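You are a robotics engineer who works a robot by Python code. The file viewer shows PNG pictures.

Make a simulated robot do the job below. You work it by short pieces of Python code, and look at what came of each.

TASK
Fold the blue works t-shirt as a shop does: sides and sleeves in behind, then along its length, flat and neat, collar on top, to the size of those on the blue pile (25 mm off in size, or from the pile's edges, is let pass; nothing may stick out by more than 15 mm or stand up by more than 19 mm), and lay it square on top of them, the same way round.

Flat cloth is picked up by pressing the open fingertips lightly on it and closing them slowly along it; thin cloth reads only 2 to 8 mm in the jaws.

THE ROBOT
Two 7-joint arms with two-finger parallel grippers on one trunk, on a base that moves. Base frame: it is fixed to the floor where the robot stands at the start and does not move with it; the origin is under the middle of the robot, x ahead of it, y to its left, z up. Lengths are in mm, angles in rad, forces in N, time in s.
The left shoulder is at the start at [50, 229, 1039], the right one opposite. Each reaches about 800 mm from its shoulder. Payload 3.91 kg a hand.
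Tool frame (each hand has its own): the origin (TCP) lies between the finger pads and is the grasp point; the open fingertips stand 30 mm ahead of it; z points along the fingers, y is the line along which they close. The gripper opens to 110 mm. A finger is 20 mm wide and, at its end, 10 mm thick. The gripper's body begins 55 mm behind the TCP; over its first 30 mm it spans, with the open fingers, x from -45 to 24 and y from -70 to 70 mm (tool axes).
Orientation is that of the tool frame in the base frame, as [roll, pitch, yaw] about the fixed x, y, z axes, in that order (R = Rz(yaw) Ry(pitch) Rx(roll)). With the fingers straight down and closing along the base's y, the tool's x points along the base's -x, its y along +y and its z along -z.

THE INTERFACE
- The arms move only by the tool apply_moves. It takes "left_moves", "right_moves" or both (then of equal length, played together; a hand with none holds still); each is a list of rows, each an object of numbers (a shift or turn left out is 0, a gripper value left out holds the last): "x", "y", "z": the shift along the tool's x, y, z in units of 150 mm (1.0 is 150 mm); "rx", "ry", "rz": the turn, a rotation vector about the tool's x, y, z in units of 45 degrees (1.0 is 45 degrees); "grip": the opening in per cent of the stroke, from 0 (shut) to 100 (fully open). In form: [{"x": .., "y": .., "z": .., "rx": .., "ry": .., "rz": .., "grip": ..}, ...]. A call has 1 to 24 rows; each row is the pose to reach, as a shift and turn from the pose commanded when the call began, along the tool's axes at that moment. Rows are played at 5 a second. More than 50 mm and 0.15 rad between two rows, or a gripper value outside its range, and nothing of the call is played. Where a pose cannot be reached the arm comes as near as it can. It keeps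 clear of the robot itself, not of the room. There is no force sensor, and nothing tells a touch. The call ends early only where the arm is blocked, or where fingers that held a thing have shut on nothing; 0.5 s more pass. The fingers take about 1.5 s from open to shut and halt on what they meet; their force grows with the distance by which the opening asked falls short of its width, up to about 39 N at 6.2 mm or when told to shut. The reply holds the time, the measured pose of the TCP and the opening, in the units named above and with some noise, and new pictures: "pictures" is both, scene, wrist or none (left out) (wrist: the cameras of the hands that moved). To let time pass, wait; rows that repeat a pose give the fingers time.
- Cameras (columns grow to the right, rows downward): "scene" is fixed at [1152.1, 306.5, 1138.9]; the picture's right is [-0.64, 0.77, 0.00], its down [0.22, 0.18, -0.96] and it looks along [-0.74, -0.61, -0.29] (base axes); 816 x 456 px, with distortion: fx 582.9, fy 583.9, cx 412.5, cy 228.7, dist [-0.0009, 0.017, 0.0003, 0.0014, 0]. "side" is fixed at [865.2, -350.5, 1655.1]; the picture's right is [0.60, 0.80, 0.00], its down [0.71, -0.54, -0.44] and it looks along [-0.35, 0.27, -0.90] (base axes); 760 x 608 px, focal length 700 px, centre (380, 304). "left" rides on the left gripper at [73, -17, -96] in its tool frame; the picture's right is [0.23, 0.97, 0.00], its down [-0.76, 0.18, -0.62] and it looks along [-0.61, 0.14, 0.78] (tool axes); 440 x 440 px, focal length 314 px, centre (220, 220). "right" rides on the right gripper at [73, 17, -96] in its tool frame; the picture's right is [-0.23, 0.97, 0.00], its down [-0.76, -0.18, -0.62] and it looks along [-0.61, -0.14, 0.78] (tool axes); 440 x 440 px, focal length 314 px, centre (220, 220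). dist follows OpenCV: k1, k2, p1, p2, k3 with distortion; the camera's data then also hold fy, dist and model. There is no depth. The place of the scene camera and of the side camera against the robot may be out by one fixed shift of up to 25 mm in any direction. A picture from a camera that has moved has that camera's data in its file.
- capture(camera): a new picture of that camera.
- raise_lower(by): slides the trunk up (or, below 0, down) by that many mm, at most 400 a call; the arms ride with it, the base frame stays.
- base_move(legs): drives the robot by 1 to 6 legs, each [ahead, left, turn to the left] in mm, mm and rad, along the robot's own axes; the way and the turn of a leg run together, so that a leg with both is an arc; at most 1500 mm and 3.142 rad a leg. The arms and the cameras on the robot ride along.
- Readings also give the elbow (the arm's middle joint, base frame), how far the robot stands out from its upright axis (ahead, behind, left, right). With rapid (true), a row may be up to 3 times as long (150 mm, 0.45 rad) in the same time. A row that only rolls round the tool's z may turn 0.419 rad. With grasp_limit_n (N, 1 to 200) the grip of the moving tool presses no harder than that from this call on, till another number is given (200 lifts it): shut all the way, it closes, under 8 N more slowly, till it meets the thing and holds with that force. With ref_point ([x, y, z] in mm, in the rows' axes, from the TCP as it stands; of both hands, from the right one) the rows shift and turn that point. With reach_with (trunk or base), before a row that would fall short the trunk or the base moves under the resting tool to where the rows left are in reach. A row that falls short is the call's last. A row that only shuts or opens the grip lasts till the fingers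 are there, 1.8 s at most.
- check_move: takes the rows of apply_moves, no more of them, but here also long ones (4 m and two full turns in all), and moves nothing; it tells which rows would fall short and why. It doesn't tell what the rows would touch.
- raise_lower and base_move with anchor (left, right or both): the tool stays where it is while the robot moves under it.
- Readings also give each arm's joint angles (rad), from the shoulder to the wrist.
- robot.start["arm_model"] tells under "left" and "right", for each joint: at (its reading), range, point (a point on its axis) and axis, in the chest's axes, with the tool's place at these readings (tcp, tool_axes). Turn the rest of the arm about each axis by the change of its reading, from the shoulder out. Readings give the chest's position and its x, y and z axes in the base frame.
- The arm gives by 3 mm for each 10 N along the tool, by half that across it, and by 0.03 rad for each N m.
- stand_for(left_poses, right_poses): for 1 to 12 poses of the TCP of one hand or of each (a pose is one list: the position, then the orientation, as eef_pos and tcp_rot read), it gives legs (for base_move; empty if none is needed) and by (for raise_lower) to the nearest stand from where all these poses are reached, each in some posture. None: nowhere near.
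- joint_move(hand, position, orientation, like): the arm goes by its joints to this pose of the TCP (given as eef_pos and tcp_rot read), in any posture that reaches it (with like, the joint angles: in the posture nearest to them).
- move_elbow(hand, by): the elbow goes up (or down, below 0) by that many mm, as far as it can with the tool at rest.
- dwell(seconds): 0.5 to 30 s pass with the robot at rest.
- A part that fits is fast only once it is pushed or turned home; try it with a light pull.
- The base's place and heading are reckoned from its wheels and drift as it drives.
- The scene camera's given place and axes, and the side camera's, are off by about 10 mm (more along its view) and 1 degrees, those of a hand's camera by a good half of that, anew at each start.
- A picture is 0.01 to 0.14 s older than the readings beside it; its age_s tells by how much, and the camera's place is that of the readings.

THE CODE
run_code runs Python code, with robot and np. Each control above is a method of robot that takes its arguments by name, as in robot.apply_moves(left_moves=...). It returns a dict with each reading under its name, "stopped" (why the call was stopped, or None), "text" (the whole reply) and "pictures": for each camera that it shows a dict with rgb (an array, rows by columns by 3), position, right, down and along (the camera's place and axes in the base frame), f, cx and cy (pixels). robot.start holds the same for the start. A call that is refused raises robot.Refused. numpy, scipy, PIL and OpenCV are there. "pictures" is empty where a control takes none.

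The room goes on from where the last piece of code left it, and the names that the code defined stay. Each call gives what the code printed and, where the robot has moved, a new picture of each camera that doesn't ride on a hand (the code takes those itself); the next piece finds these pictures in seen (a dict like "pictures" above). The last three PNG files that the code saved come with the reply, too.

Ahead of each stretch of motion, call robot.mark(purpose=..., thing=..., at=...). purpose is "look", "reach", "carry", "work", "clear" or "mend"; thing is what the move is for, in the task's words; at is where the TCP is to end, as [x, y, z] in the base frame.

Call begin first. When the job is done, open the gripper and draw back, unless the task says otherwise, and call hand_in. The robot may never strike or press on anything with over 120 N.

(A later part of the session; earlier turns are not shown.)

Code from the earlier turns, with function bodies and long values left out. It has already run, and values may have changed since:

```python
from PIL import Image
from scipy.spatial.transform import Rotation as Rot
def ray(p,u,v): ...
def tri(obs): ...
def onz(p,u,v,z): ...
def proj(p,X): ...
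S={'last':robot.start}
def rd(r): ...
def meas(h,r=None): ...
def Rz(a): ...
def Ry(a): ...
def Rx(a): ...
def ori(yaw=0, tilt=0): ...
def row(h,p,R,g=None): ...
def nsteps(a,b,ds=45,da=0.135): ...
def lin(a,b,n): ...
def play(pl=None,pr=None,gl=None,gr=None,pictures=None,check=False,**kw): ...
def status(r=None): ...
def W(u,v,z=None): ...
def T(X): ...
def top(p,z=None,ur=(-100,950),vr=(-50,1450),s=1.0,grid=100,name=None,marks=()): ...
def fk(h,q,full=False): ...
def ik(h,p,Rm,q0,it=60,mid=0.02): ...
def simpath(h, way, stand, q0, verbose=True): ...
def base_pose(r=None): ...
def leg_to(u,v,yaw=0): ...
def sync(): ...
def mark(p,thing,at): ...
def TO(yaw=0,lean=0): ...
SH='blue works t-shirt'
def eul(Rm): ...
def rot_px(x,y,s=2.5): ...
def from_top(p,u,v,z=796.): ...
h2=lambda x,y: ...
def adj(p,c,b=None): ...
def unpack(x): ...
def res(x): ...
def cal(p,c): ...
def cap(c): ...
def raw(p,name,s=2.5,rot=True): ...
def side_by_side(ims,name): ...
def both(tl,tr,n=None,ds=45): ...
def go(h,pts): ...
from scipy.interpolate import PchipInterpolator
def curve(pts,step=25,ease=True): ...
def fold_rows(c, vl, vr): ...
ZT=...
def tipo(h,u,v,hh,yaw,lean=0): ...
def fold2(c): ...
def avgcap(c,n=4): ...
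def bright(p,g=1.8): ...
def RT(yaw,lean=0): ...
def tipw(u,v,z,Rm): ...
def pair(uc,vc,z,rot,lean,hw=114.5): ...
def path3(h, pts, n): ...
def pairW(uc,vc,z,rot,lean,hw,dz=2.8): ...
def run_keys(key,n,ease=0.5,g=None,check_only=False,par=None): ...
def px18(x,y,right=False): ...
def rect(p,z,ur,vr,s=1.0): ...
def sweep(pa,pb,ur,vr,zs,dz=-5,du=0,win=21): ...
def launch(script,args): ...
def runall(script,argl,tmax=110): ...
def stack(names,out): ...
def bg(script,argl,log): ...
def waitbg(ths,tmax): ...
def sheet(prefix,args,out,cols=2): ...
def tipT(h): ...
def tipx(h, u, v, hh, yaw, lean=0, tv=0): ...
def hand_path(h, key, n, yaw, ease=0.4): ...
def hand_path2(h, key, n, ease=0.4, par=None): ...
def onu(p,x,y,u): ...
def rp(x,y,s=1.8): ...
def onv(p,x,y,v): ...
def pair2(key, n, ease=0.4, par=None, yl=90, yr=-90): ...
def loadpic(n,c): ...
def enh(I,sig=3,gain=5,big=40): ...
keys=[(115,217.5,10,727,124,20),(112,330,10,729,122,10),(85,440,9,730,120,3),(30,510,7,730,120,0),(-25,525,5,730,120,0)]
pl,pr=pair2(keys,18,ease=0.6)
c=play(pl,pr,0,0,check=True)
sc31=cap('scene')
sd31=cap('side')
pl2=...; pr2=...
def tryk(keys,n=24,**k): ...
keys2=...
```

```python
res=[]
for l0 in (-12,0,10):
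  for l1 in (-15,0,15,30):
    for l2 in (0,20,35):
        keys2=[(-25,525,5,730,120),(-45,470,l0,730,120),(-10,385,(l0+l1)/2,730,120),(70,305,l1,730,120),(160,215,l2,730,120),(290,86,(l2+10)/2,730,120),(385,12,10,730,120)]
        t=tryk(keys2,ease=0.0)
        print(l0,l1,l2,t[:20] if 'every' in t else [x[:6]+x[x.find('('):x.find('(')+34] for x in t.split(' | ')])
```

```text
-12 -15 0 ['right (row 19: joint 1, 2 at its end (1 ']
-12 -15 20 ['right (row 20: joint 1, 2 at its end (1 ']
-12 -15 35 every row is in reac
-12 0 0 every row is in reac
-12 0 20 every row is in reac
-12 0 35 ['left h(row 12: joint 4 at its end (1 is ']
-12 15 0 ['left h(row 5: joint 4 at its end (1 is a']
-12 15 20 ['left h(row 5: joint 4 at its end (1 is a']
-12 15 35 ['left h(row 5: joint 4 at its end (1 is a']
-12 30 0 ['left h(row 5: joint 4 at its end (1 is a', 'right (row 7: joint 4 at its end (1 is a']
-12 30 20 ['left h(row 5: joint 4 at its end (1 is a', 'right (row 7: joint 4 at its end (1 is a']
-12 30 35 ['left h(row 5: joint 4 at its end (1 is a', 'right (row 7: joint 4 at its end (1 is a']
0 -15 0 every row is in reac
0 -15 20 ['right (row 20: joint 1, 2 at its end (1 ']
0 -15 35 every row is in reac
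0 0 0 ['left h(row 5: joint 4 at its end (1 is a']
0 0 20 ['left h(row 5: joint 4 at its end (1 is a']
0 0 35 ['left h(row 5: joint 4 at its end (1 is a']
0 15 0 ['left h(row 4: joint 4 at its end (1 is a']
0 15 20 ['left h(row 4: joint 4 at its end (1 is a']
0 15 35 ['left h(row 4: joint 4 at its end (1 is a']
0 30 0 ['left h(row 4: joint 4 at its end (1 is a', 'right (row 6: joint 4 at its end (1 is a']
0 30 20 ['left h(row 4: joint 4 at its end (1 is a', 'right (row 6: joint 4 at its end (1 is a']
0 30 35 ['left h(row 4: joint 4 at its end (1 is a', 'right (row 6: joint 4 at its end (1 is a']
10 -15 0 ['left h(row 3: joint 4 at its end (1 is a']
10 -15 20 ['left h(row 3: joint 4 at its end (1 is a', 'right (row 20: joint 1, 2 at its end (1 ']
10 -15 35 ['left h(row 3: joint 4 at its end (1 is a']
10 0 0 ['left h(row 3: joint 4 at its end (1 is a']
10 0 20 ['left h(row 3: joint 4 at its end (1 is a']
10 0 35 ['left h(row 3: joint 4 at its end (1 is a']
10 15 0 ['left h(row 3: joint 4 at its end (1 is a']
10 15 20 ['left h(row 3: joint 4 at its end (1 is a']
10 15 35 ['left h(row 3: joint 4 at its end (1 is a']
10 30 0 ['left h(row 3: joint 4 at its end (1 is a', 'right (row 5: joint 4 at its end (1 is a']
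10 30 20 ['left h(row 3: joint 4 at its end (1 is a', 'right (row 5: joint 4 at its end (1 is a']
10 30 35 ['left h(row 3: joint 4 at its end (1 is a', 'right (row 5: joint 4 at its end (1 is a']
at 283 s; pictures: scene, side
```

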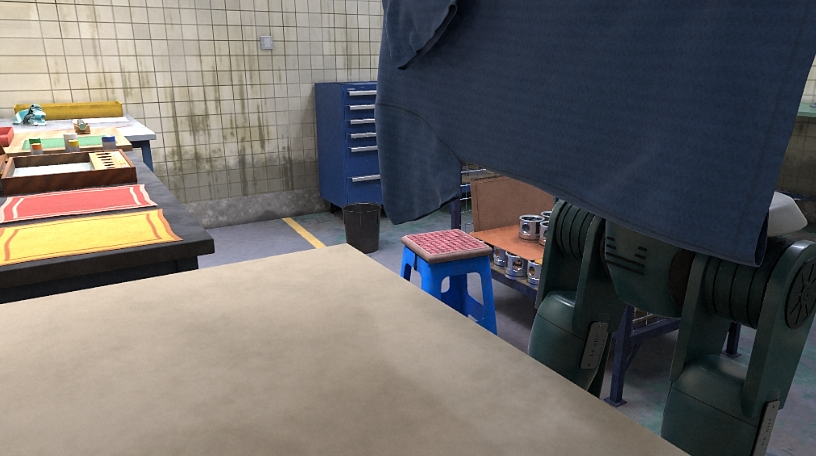

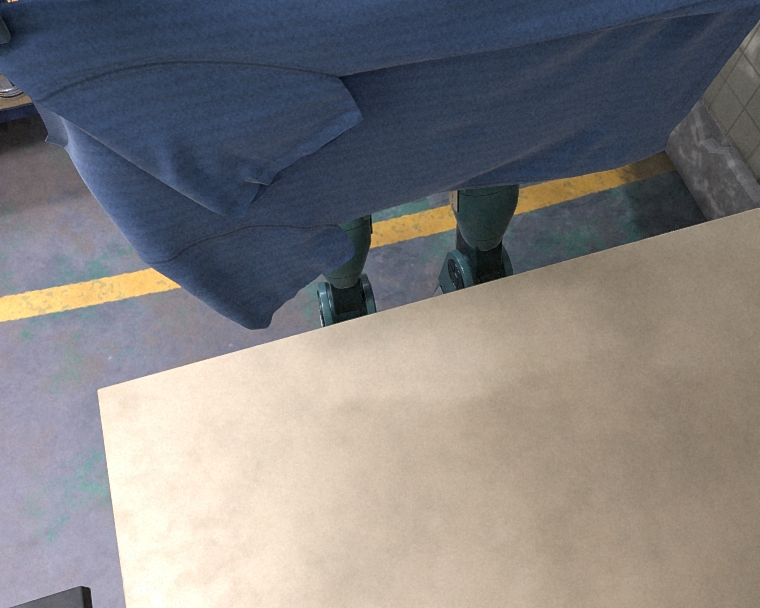

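```python
kA=[(-25,525,5,730,120),(-56,478,-13,730,120),(-58,430,-17,730,120),(-12,386,-7,730,120),(70,305,0,730,120),(160,215,10,730,120)]
kB=[(160,215,10,730,120),(290,88,10,730,120),(352,36,10,730,120),(392,12,11,730,120)]
pl,pr=pair2(kA,16,ease=0.3);pl2,pr2=pair2(kB,8,ease=0.0)
c=play(pl+pl2,pr+pr2,0,0,check=True);print(c)
if 'fall short' not in c:
    mark('work',SH,pl2[-1][0])
    r=play(pl,pr,0,0);status()
    pl2,pr2=pair2(kB,14,ease=0.5)
    print(play(pl2,pr2,0,0,check=True))
```

```text
every row is in reach
left [ 797.1  172.1 1047.7] err [-0.   0.1 -0.2] ang 0.007 grip 4.3 q [1.695, 1.089, -1.859, 2.194, -1.787, 1.312, -0.436] elb [712.0, 475.1, 1289.0]
right [ 587.7 -400.3 1048.1] err [-0.8  0.9  0.3] ang 0.004 grip 5.1 q [-0.552, 2.002, 0.202, 2.079, -1.546, 0.927, -0.869] elb [297.9, -442.0, 1378.1]
t 286.5 base [344.1, 85.0, -0.348] chest [344.8, 82.7, 1275.2]
right hand would fall short: row 8, 9, 10, 11, 12, 13, 14 (row 8: joint 1, 2 at its end (1 is at the shoulder); short by 21.0 mm and 0.0 rad; another posture of the arm reaches the last pose; with reach_with the robot looks for a place from which the rows are in reach)
at 287 s; pictures: scene, side
```

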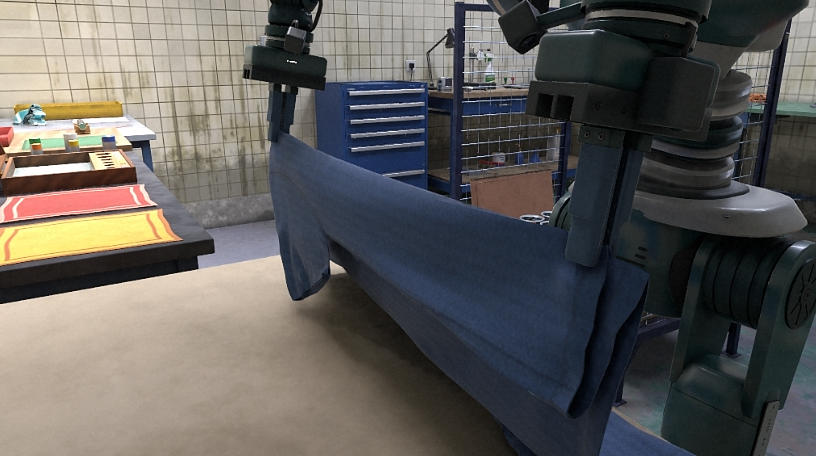

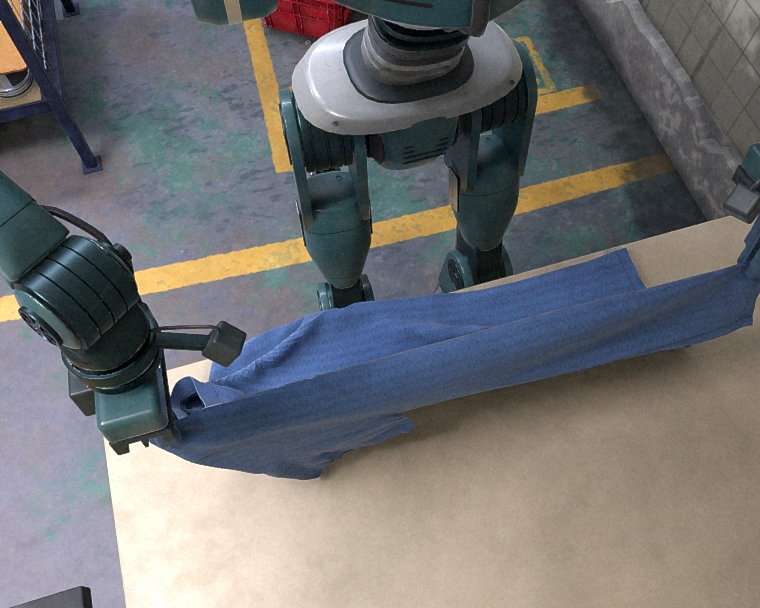

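```python
for n,e in ((8,0),(10,0.3),(14,0.5)):
  for l2 in (0,10,20,30):
    kB=[(160,215,10,730,120),(225,150,l2,730,120),(290,88,(l2+10)/2,730,120),(352,36,10,730,120),(392,12,11,730,120)]
    t=tryk(kB,n=max(n,10 if l2 in(0,30) else n),ease=e)
    print(n,l2,t[:20] if 'every' in t else [x[:6]+x[x.find('('):x.find('(')+60] for x in t.split(' | ')])
# self-motion of the right arm at the present pose
q=np.array(S['last']['right_joints'] if 'right_joints' in S['last'] else [-0.552, 2.002, 0.202, 2.079, -1.546, 0.927, -0.869],float)
print([k for k in S['last'] if k.startswith('right')])
P0,R0=fk('right',q)
for sg in (1,-1):
    qq=q.copy();prev=None
    for k in range(40):
        P,RR,pts,axs=fk('right',qq,True)
        J=np.r_[np.cross(axs,P-pts).T/300,axs.T];nv=np.linalg.svd(J)[2][-1]
        if prev is None: nv*=sg*np.sign(nv[0])
        elif nv@prev<0: nv=-nv
        prev=nv;qq=qq+0.12*nv
        for it in range(3):
            P,RR,pts,axs=fk('right',qq,True);e=np.r_[(P0-P)/300,Rot.from_matrix(R0@RR.T).as_rotvec()];J=np.r_[np.cross(axs,P-pts).T/300,axs.T];qq=qq+np.linalg.pinv(J)@e
        if k%4==0: print(sg,np.round(qq,2),pts[3].round(0))
```

```text
8 0 ['right (row 5: joint 1, 2 at its end (1 is at the shoulder); short ']
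8 10 ['right (row 5: joint 1, 2 at its end (1 is at the shoulder); short ']
8 20 ['right (row 5: joint 1, 2 at its end (1 is at the shoulder); short ']
8 30 ['right (row 6: joint 1, 2 at its end (1 is at the shoulder); short ']
10 0 ['right (row 5: joint 1, 2 at its end (1 is at the shoulder); short ']
10 10 ['right (row 6: joint 1, 2 at its end (1 is at the shoulder); short ']
10 20 ['right (row 6: joint 1, 2 at its end (1 is at the shoulder); short ']
10 30 ['right (row 6: joint 1, 2 at its end (1 is at the shoulder); short ']
14 0 ['right (row 7: joint 1, 2 at its end (1 is at the shoulder); short ']
14 10 ['right (row 8: joint 1, 2 at its end (1 is at the shoulder); short ']
14 20 ['right (row 8: joint 1, 2 at its end (1 is at the shoulder); short ']
14 30 ['right (row 8: joint 1, 2 at its end (1 is at the shoulder); short ']
['right_eef_pos', 'right_tcp_rot', 'right_grip_width', 'right_joint angles', 'right_elbow', "right joints allow a turn about the tool's z of"]
1 [-0.5  2.1  0.1  2.1 -1.5  0.9 -0.9] [ 142. -501.  119.]
1 [-0.5  2.3 -0.   2.1 -1.3  0.6 -0.9] [ 171. -454.  177.]
1 [-0.5  2.5 -0.2  2.1 -1.   0.4 -1.1] [ 197. -406.  209.]
1 [-0.6  2.7 -0.2  2.1 -0.7  0.3 -1.4] [ 214. -372.  222.]
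1 [-0.6  2.8 -0.3  2.1 -0.3  0.2 -1.7] [ 225. -349.  227.]
1 [-0.6  2.8 -0.3  2.1  0.   0.2 -2. ] [ 234. -330.  229.]
1 [-0.6  2.9 -0.3  2.1  0.4  0.2 -2.4] [ 243. -310.  230.]
1 [-0.7  3.  -0.4  2.1  0.7  0.3 -2.7] [ 254. -285.  228.]
1 [-0.7  3.1 -0.5  2.1  1.1  0.4 -2.9] [ 270. -246.  218.]
1 [-0.8  3.3 -0.6  2.1  1.3  0.6 -3.1] [ 292. -189.  190.]
-1 [-0.6  1.9  0.3  2.1 -1.6  1.  -0.9] [ 132. -516.   88.]
-1 [-0.8  1.8  0.6  2.1 -1.7  1.2 -0.9] [ 120. -529.   42.]
-1 [-1.1  1.7  0.9  2.1 -1.7  1.2 -0.9] [ 115. -532.   18.]
-1 [-1.4  1.7  1.3  2.1 -1.7  1.3 -0.9] [ 113. -533.    2.]
-1 [-1.8  1.7  1.6  2.1 -1.8  1.3 -0.9] [ 111. -533.  -11.]
-1 [-2.1  1.7  2.   2.1 -1.8  1.4 -0.9] [ 109. -533.  -25.]
-1 [-2.4  1.8  2.4  2.1 -1.8  1.4 -0.9] [ 108. -531.  -44.]
-1 [-2.7  1.9  2.7  2.1 -1.9  1.6 -1. ] [ 106. -525.  -76.]
-1 [-2.9  2.   3.   2.1 -2.   1.8 -1.1] [ 109. -502. -136.]
-1 [-2.9  2.3  3.2  2.1 -2.2  2.  -1.2] [ 121. -456. -199.]
at 288 s; pictures: scene, side
```

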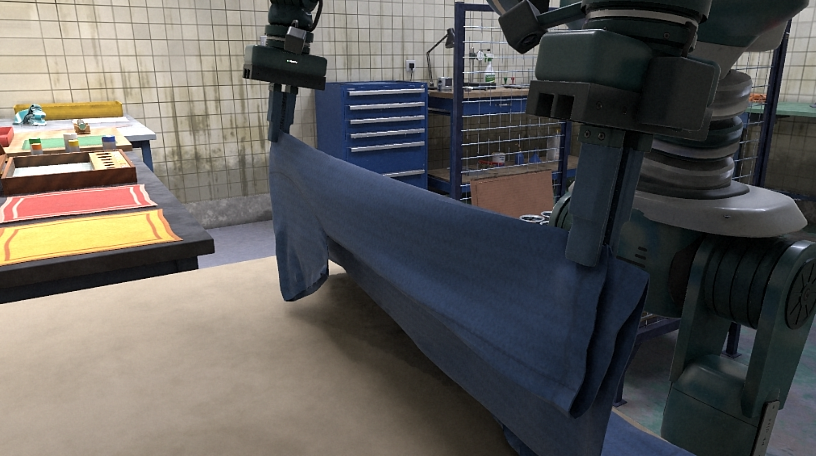

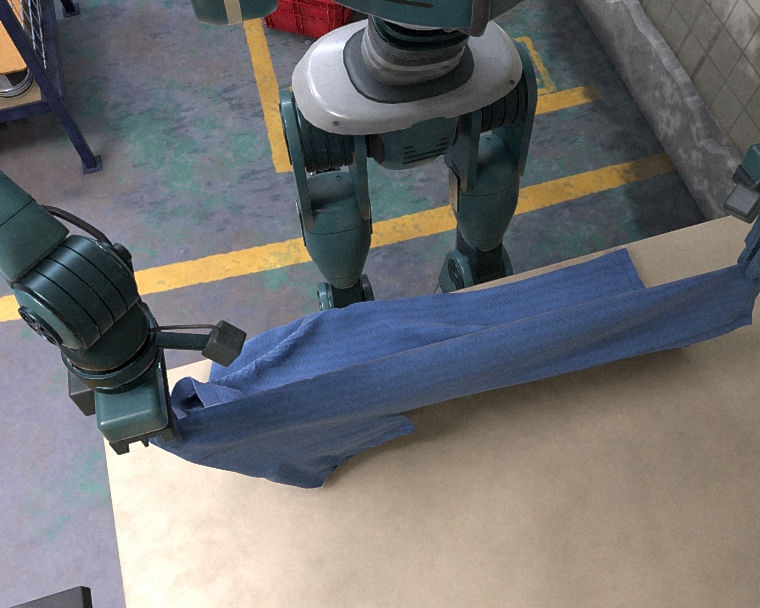

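```python
def selfmotion(h,q,sg,n=40,every=3):
    P0,R0=fk(h,q);qq=q.copy();prev=None
    for k in range(n):
        P,RR,pts,axs=fk(h,qq,True)
        J=np.r_[np.cross(axs,P-pts).T/300,axs.T];nv=np.linalg.svd(J)[2][-1]
        if prev is None:
            dz=fk(h,qq+0.01*nv,True)[2][3][2]-pts[3][2];nv*=sg*np.sign(dz)
        elif nv@prev<0: nv=-nv
        prev=nv;qq=qq+0.12*nv
        for it in range(3):
            P,RR,pts,axs=fk(h,qq,True);e=np.r_[(P0-P)/300,Rot.from_matrix(R0@RR.T).as_rotvec()];J=np.r_[np.cross(axs,P-pts).T/300,axs.T];qq=qq+np.linalg.pinv(J)@e
        if k%every==0: print('  ',np.round(qq,2),pts[3].round(0))
def track(h,q,P1,R1,n=12):
    P0,R0=fk(h,q);qq=q.copy()
    for pp in lin((P0,R0),(P1,R1),n):
        for it in range(4):
            P,RR,pts,axs=fk(h,qq,True);e=np.r_[(pp[0]-P)/300,Rot.from_matrix(pp[1]@RR.T).as_rotvec()];J=np.r_[np.cross(axs,P-pts).T/300,axs.T];qq=qq+np.linalg.pinv(J)@e
    return qq
q=np.array(S['last']['right_joint angles'],float);P0,R0=fk('right',q);tip=P0+30*R0[:,2]
for dl in (12,18,24):
    R1=Ry(-dl)@R0;q1=track('right',q,tip-30*R1[:,2],R1);print(dl,np.round(q1,2));selfmotion('right',q1,-1,30)
```

```text
12 [-0.3  1.8 -0.   2.2 -1.9  0.9 -0.7]
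   [-0.3  1.8  0.   2.2 -1.9  1.  -0.7] [  86. -534.   46.]
   [-0.5  1.6  0.2  2.2 -1.9  1.1 -0.8] [  76. -538.    9.]
   [-0.7  1.6  0.5  2.2 -1.9  1.1 -0.8] [  74. -539.    2.]
   [-0.9  1.6  0.8  2.2 -1.9  1.1 -0.8] [  74. -539.   -1.]
   [-1.2  1.6  1.   2.2 -2.   1.1 -0.8] [  74. -539.   -2.]
   [-1.5  1.6  1.3  2.2 -2.   1.1 -0.8] [  73. -539.   -4.]
   [-1.7  1.6  1.5  2.2 -2.   1.1 -0.8] [  73. -539.   -4.]
   [-2.   1.6  1.8  2.2 -2.   1.1 -0.8] [  73. -539.   -5.]
   [-2.2  1.6  2.   2.2 -2.   1.1 -0.8] [  73. -539.   -6.]
   [-2.5  1.6  2.3  2.2 -2.   1.1 -0.8] [  73. -539.   -8.]
18 [-0.1  1.8 -0.3  2.3 -2.1  0.8 -0.6]
   [-0.   1.8 -0.3  2.3 -2.1  0.9 -0.6] [  71. -535.   48.]
   [ 0.2  1.7 -0.5  2.3 -2.1  0.9 -0.7] [  63. -539.   23.]
   [ 0.5  1.6 -0.8  2.3 -2.1  1.  -0.7] [  60. -539.   13.]
   [ 0.7  1.6 -1.   2.3 -2.1  1.  -0.7] [  58. -539.    7.]
   [ 1.   1.6 -1.2  2.3 -2.1  1.  -0.7] [  57. -540.    3.]
   [ 1.2  1.6 -1.5  2.3 -2.1  1.  -0.8] [  56. -540.   -1.]
   [ 1.5  1.6 -1.8  2.3 -2.1  1.  -0.8] [  55. -540.   -4.]
   [ 1.8  1.6 -2.   2.3 -2.1  1.  -0.8] [  54. -540.   -8.]
   [ 2.   1.6 -2.3  2.3 -2.1  1.1 -0.8] [  53. -539.  -13.]
   [ 2.3  1.6 -2.5  2.3 -2.1  1.1 -0.8] [  51. -539.  -20.]
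24 [ 0.   1.8 -0.4  2.3 -2.3  0.7 -0.4]
   [ 0.1  1.8 -0.5  2.3 -2.3  0.7 -0.5] [  63. -534.   59.]
   [ 0.3  1.7 -0.7  2.3 -2.3  0.8 -0.6] [  53. -537.   37.]
   [ 0.6  1.7 -0.9  2.3 -2.3  0.8 -0.6] [  48. -539.   23.]
   [ 0.9  1.7 -1.2  2.3 -2.2  0.9 -0.6] [  45. -539.   14.]
   [ 1.1  1.7 -1.4  2.3 -2.2  0.9 -0.7] [  42. -539.    7.]
   [ 1.4  1.7 -1.7  2.3 -2.2  0.9 -0.7] [  40. -539.   -1.]
   [ 1.6  1.7 -1.9  2.3 -2.2  0.9 -0.7] [  37. -539.   -8.]
   [ 1.9  1.7 -2.2  2.3 -2.2  1.  -0.7] [  34. -539.  -18.]
   [ 2.2  1.7 -2.4  2.3 -2.2  1.  -0.8] [  31. -537.  -31.]
   [ 2.4  1.8 -2.6  2.3 -2.2  1.1 -0.8] [  25. -534.  -55.]
at 288 s; pictures: none, as the robot has not moved
```

```python
pr=[tipo('right',160,120,217.6,-90,l) for l in (15,22,29,34)]
print(play(None,pr,None,0,check=True))
mark('mend','right arm posture for laying the '+SH,pr[-1][0])
r=play(None,pr,None,0);status()
dz=S['last']['right_elbow'][2]-(S['last']['chest_position'][2] if 'chest_position' in S['last'] else 1275)
print([k for k in S['last'] if 'chest' in k],dz)
r=rd(robot.move_elbow(hand='right',by=-float(dz-4)));print(r['text'][:300]);status()
```

```text
every row is in reach
left [ 797.2  172.  1048. ] err [ 0.1 -0.   0.1] ang 0.006 grip 4.3 q [1.695, 1.089, -1.859, 2.196, -1.787, 1.312, -0.435] elb [712.0, 474.9, 1289.9]
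right [ 576.7 -396.4 1042.9] err [-0.9  0.8 -0.3] ang 0.002 grip 4.7 q [0.014, 1.82, -0.456, 2.332, -2.295, 0.712, -0.454] elb [225.2, -439.8, 1344.2]
t 289.0 base [344.1, 85.0, -0.348] chest [345.0, 82.5, 1275.5]
['chest position', 'chest axes'] 69.20000000000005
t: 291.2
left_eef_pos: [797.0, 171.7, 1048.4]
left_tcp_rot: [-2.967, -0.004, -1.924]
left_grip_width: 4.3
left_joint angles: [1.742, 1.084, -1.902, 2.196, -1.772, 1.299, -0.431]
left_elbow: [713.0, 474.3, 1293.8]
right_eef_pos: [577.1, -396.8, 1043.1]
right_tcp_rot: [2.55, 0.002, 1.223]
right_grip_w
left [ 797.   171.7 1048.4] err [-0.1 -0.3  0.5] ang 0.006 grip 4.3 q [1.742, 1.084, -1.902, 2.196, -1.772, 1.299, -0.431] elb [713.0, 474.3, 1293.8]
right [ 577.1 -396.8 1043.1] err [-0.5  0.4 -0.1] ang 0.003 grip 4.7 q [0.984, 1.672, -1.306, 2.334, -2.232, 0.883, -0.654] elb [198.9, -439.1, 1283.9]
t 291.2 base [344.1, 85.0, -0.348] chest [344.9, 82.4, 1272.9]
at 291 s; pictures: scene, side
```

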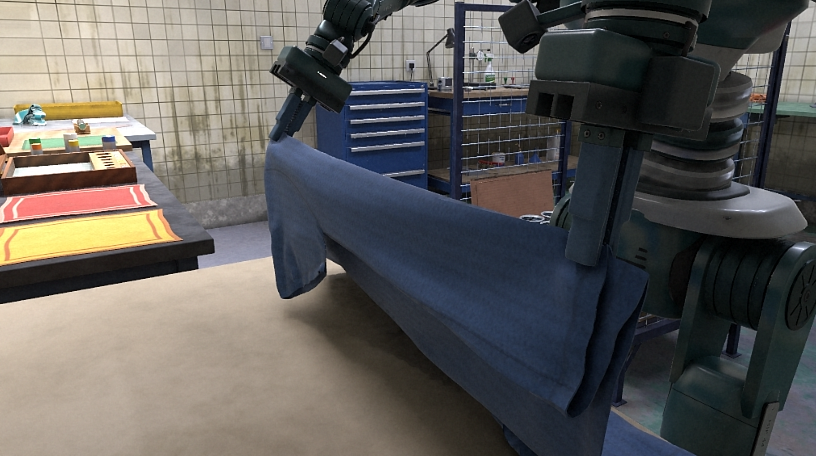

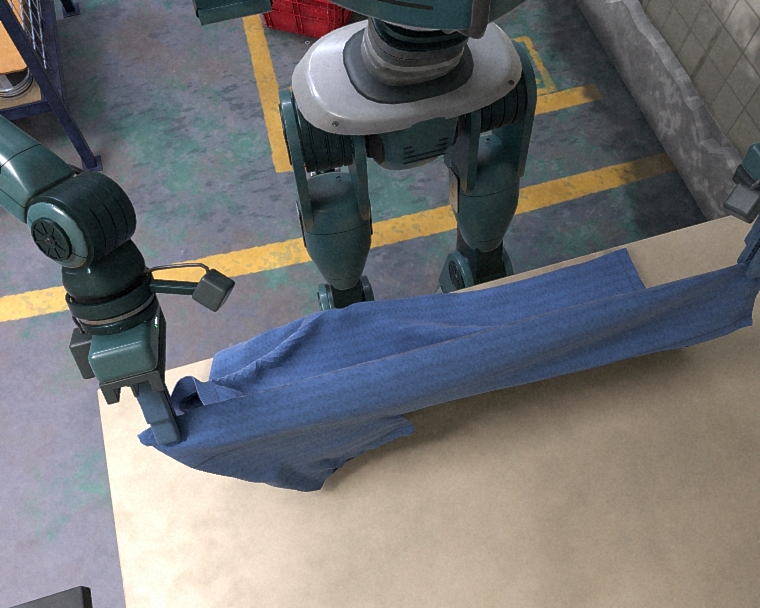

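```python
kB=np.array([(160,215,10,34),(232,162,8,22),(302,92,8,13),(356,40,10,11),(396,13,11,11)],float)
d=np.r_[0,np.cumsum(np.linalg.norm(np.diff(kB[:,:2],axis=0),axis=1))];n=15;t=np.arange(1,n+1)/n;t=0.5*t+0.5*(1-np.cos(np.pi*t))/2
K=PchipInterpolator(d,kB)(t*d[-1])
pl=[tipo('left',k[0],730,k[1]-2.6,90,k[2]) for k in K];pr=[tipo('right',k[0],120,k[1]+2.6,-90,k[3]) for k in K]
c=play(pl,pr,0,0,check=True);print(c)
if 'fall short' not in c:
    mark('work',SH,pl[-1][0])
    r=play(pl,pr,0,0);status()
    sd32=avgcap('side',3);sc32=avgcap('scene',3);l32=avgcap('left',2);r32=avgcap('right',2)
    top(sd32,z=ZT+3,ur=(-60,460),vr=(40,800),s=2.2,grid=50,name='a.png')
    side_by_side([raw(l32,None,1.8),raw(r32,None,1.8)],'c.png')
```

```text
every row is in reach
left [1018.6   90.9  846.6] err [ 0.2 -0.6  0.8] ang 0.004 grip 4.3 q [1.211, 0.297, -1.789, 0.579, -1.56, 0.929, -1.232] elb [759.8, 250.9, 1166.1]
right [ 809.2 -481.2  846.1] err [-0.6  0.5  0.4] ang 0.008 grip 4.7 q [1.117, 0.318, -1.225, 0.187, -1.813, 0.99, -1.744] elb [542.1, -318.1, 1150.0]
t 295.6 base [344.1, 85.0, -0.348] chest [344.8, 82.5, 1275.8]
at 296 s; pictures: scene, side, a.png, c.png
```

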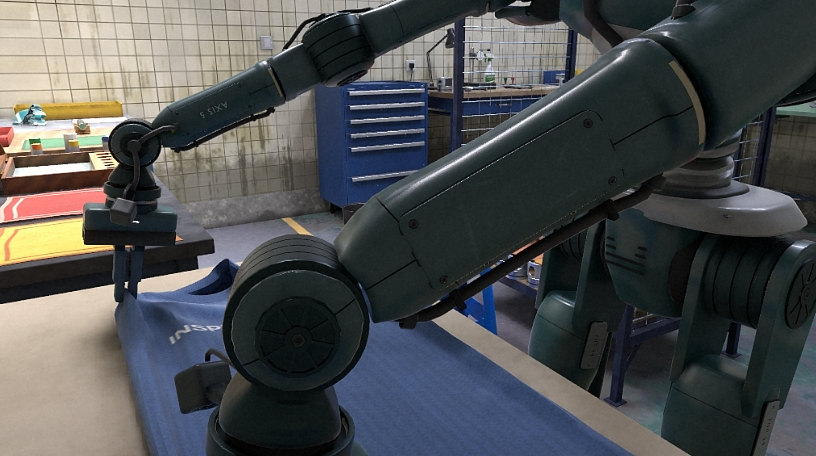

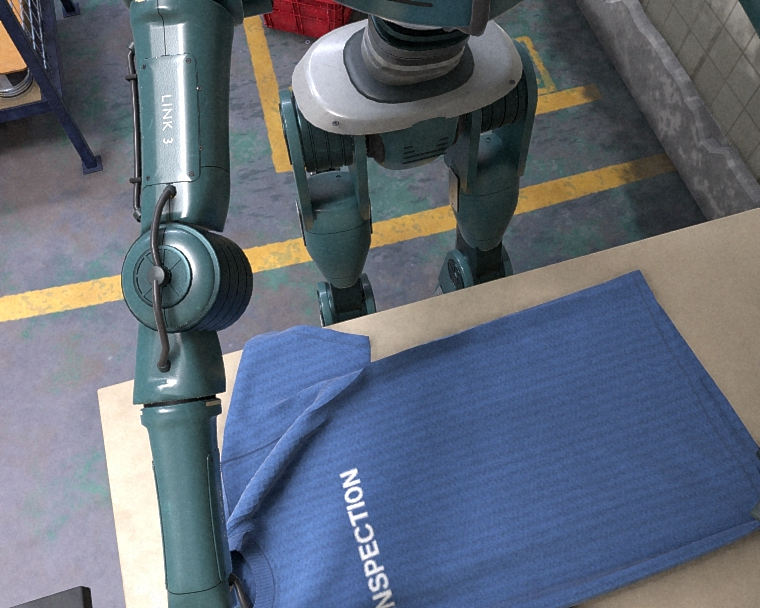

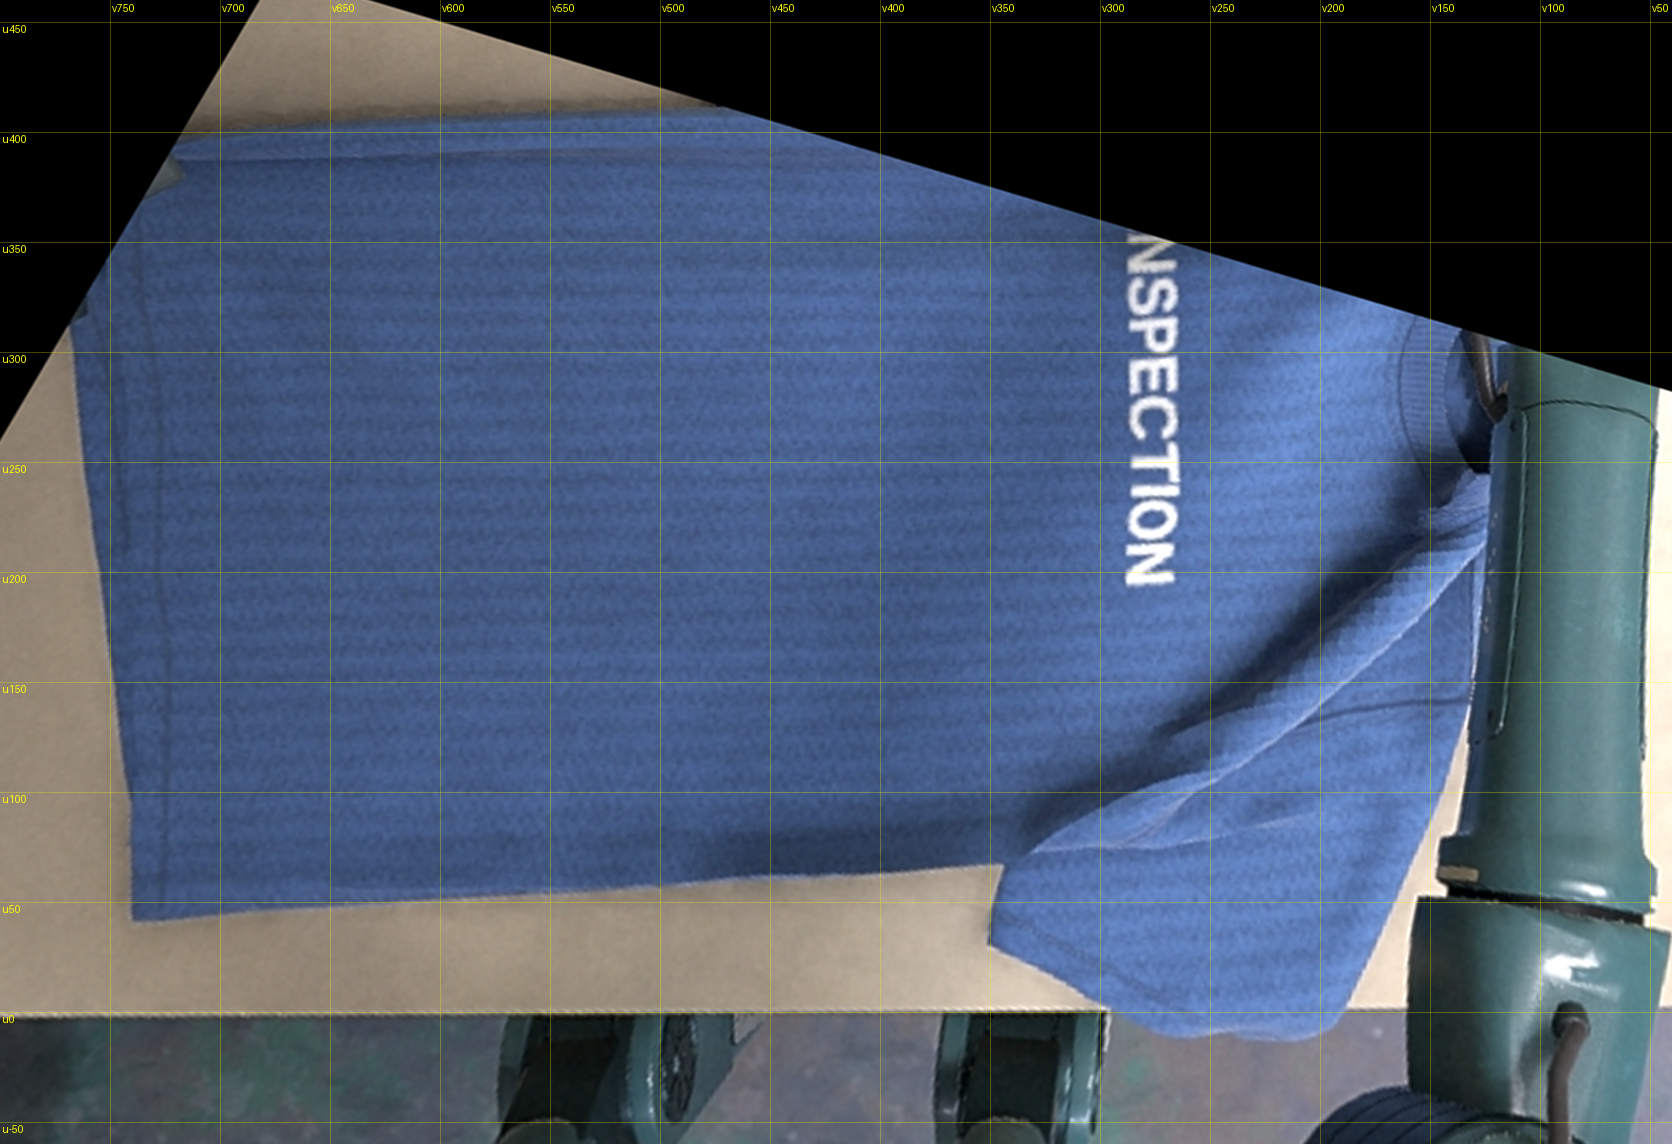

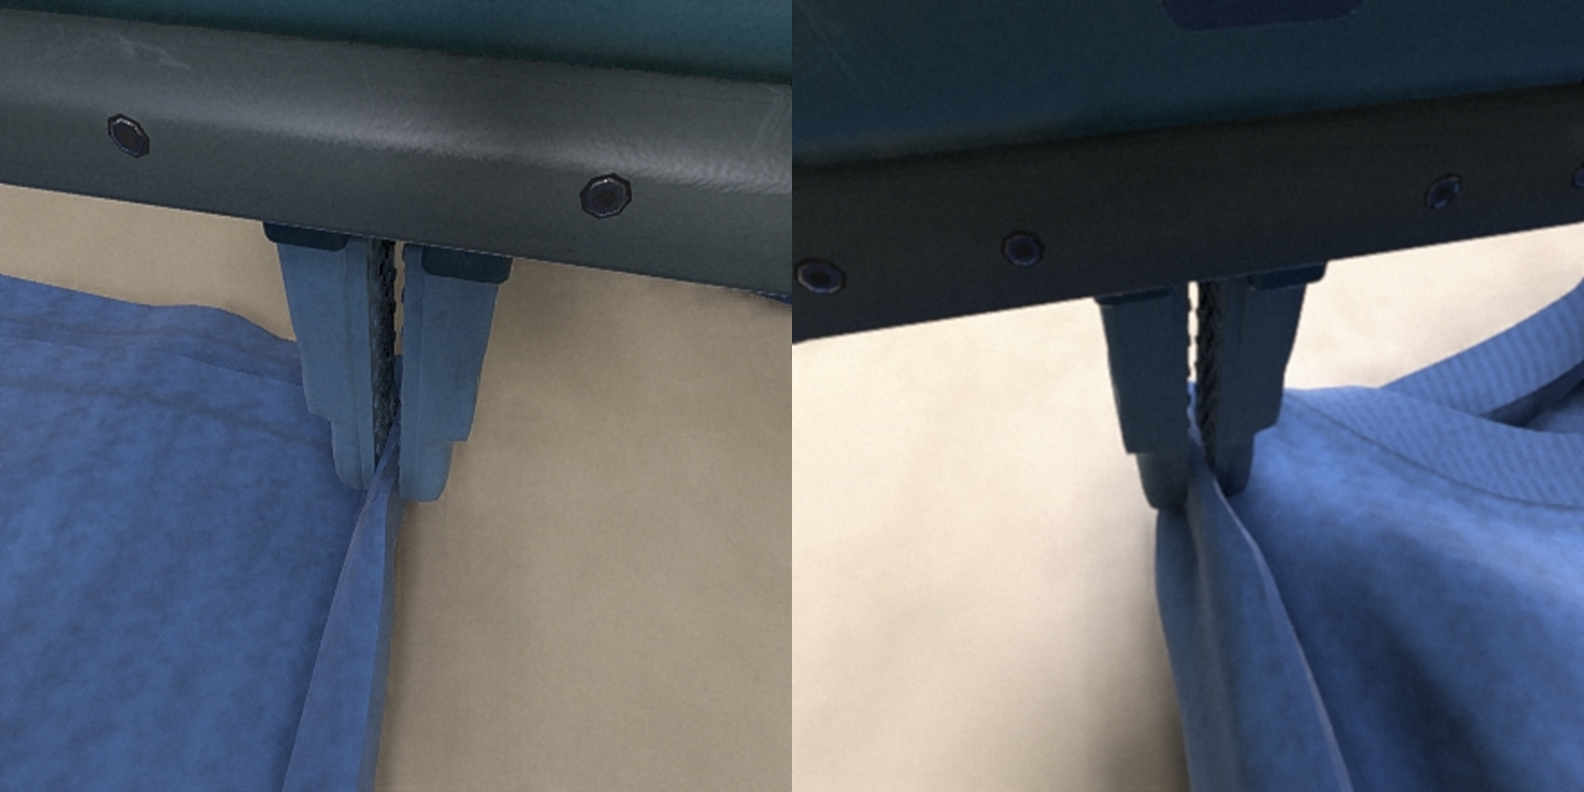

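```python
pl=[tipo('left',396,730,10.4,90,11),tipo('left',399,728,10.4,90,11)];pr=[tipo('right',396,120,15.6,-90,11),tipo('right',397,122,15.6,-90,12)]
g=[13,22]
pl2=hand_path2('left',[(399,728,10.4,90,11,0),(401,728,50,90,11,0),(360,722,105,90,8,0),(250,705,130,90,3,0),(160,695,120,90,0,0)],11,par=[0,1,2,3.2,4.3])
pr2=hand_path2('right',[(397,122,15.6,-90,12,0),(399,122,55,-90,12,0),(365,135,115,-90,8,0),(280,165,150,-90,3,0),(215,185,150,-90,0,0)],11,par=[0,1,2,3.2,4.3])
g2=[24,26,30,34,38,42,44,44,44,44,44]
c=play(pl+pl2,pr+pr2,g+g2,g+g2,check=True);print(c)
if 'fall short' not in c:
    mark('clear',SH,pl2[-1][0])
    r=play(pl+pl2,pr+pr2,g+g2,g+g2);status()
    sd33=avgcap('side',3);sc33=avgcap('scene',3);l33=avgcap('left',3);r33=avgcap('right',4)
    top(sd33,z=ZT+3,ur=(-60,460),vr=(40,800),s=2.2,grid=50,name='a.png')
    side_by_side([top(l33,z=ZT+4,ur=(0,440),vr=(600,850),s=2.4,grid=50),top(r33,z=ZT+8,ur=(0,440),vr=(20,300),s=2.4,grid=50)],'b.png')
    raw(r33,'c.png',3.2)
```

```text
every row is in reach
left [789.9 136.9 956.6] err [-0.2 -0.5  0.6] ang 0.006 grip 48.8 q [1.529, 0.857, -1.948, 1.967, -1.768, 1.204, -0.415] elb [749.8, 414.0, 1257.0]
right [ 666.3 -360.8  980.6] err [-1.  -0.1 -0.1] ang 0.004 grip 49.5 q [1.196, 1.026, -1.407, 1.74, -1.791, 1.45, -0.862] elb [381.2, -445.9, 1212.1]
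t 299.4 base [344.2, 85.0, -0.348] chest [345.2, 82.4, 1273.8]
at 299 s; pictures: scene, side, a.png, b.png, c.png
```

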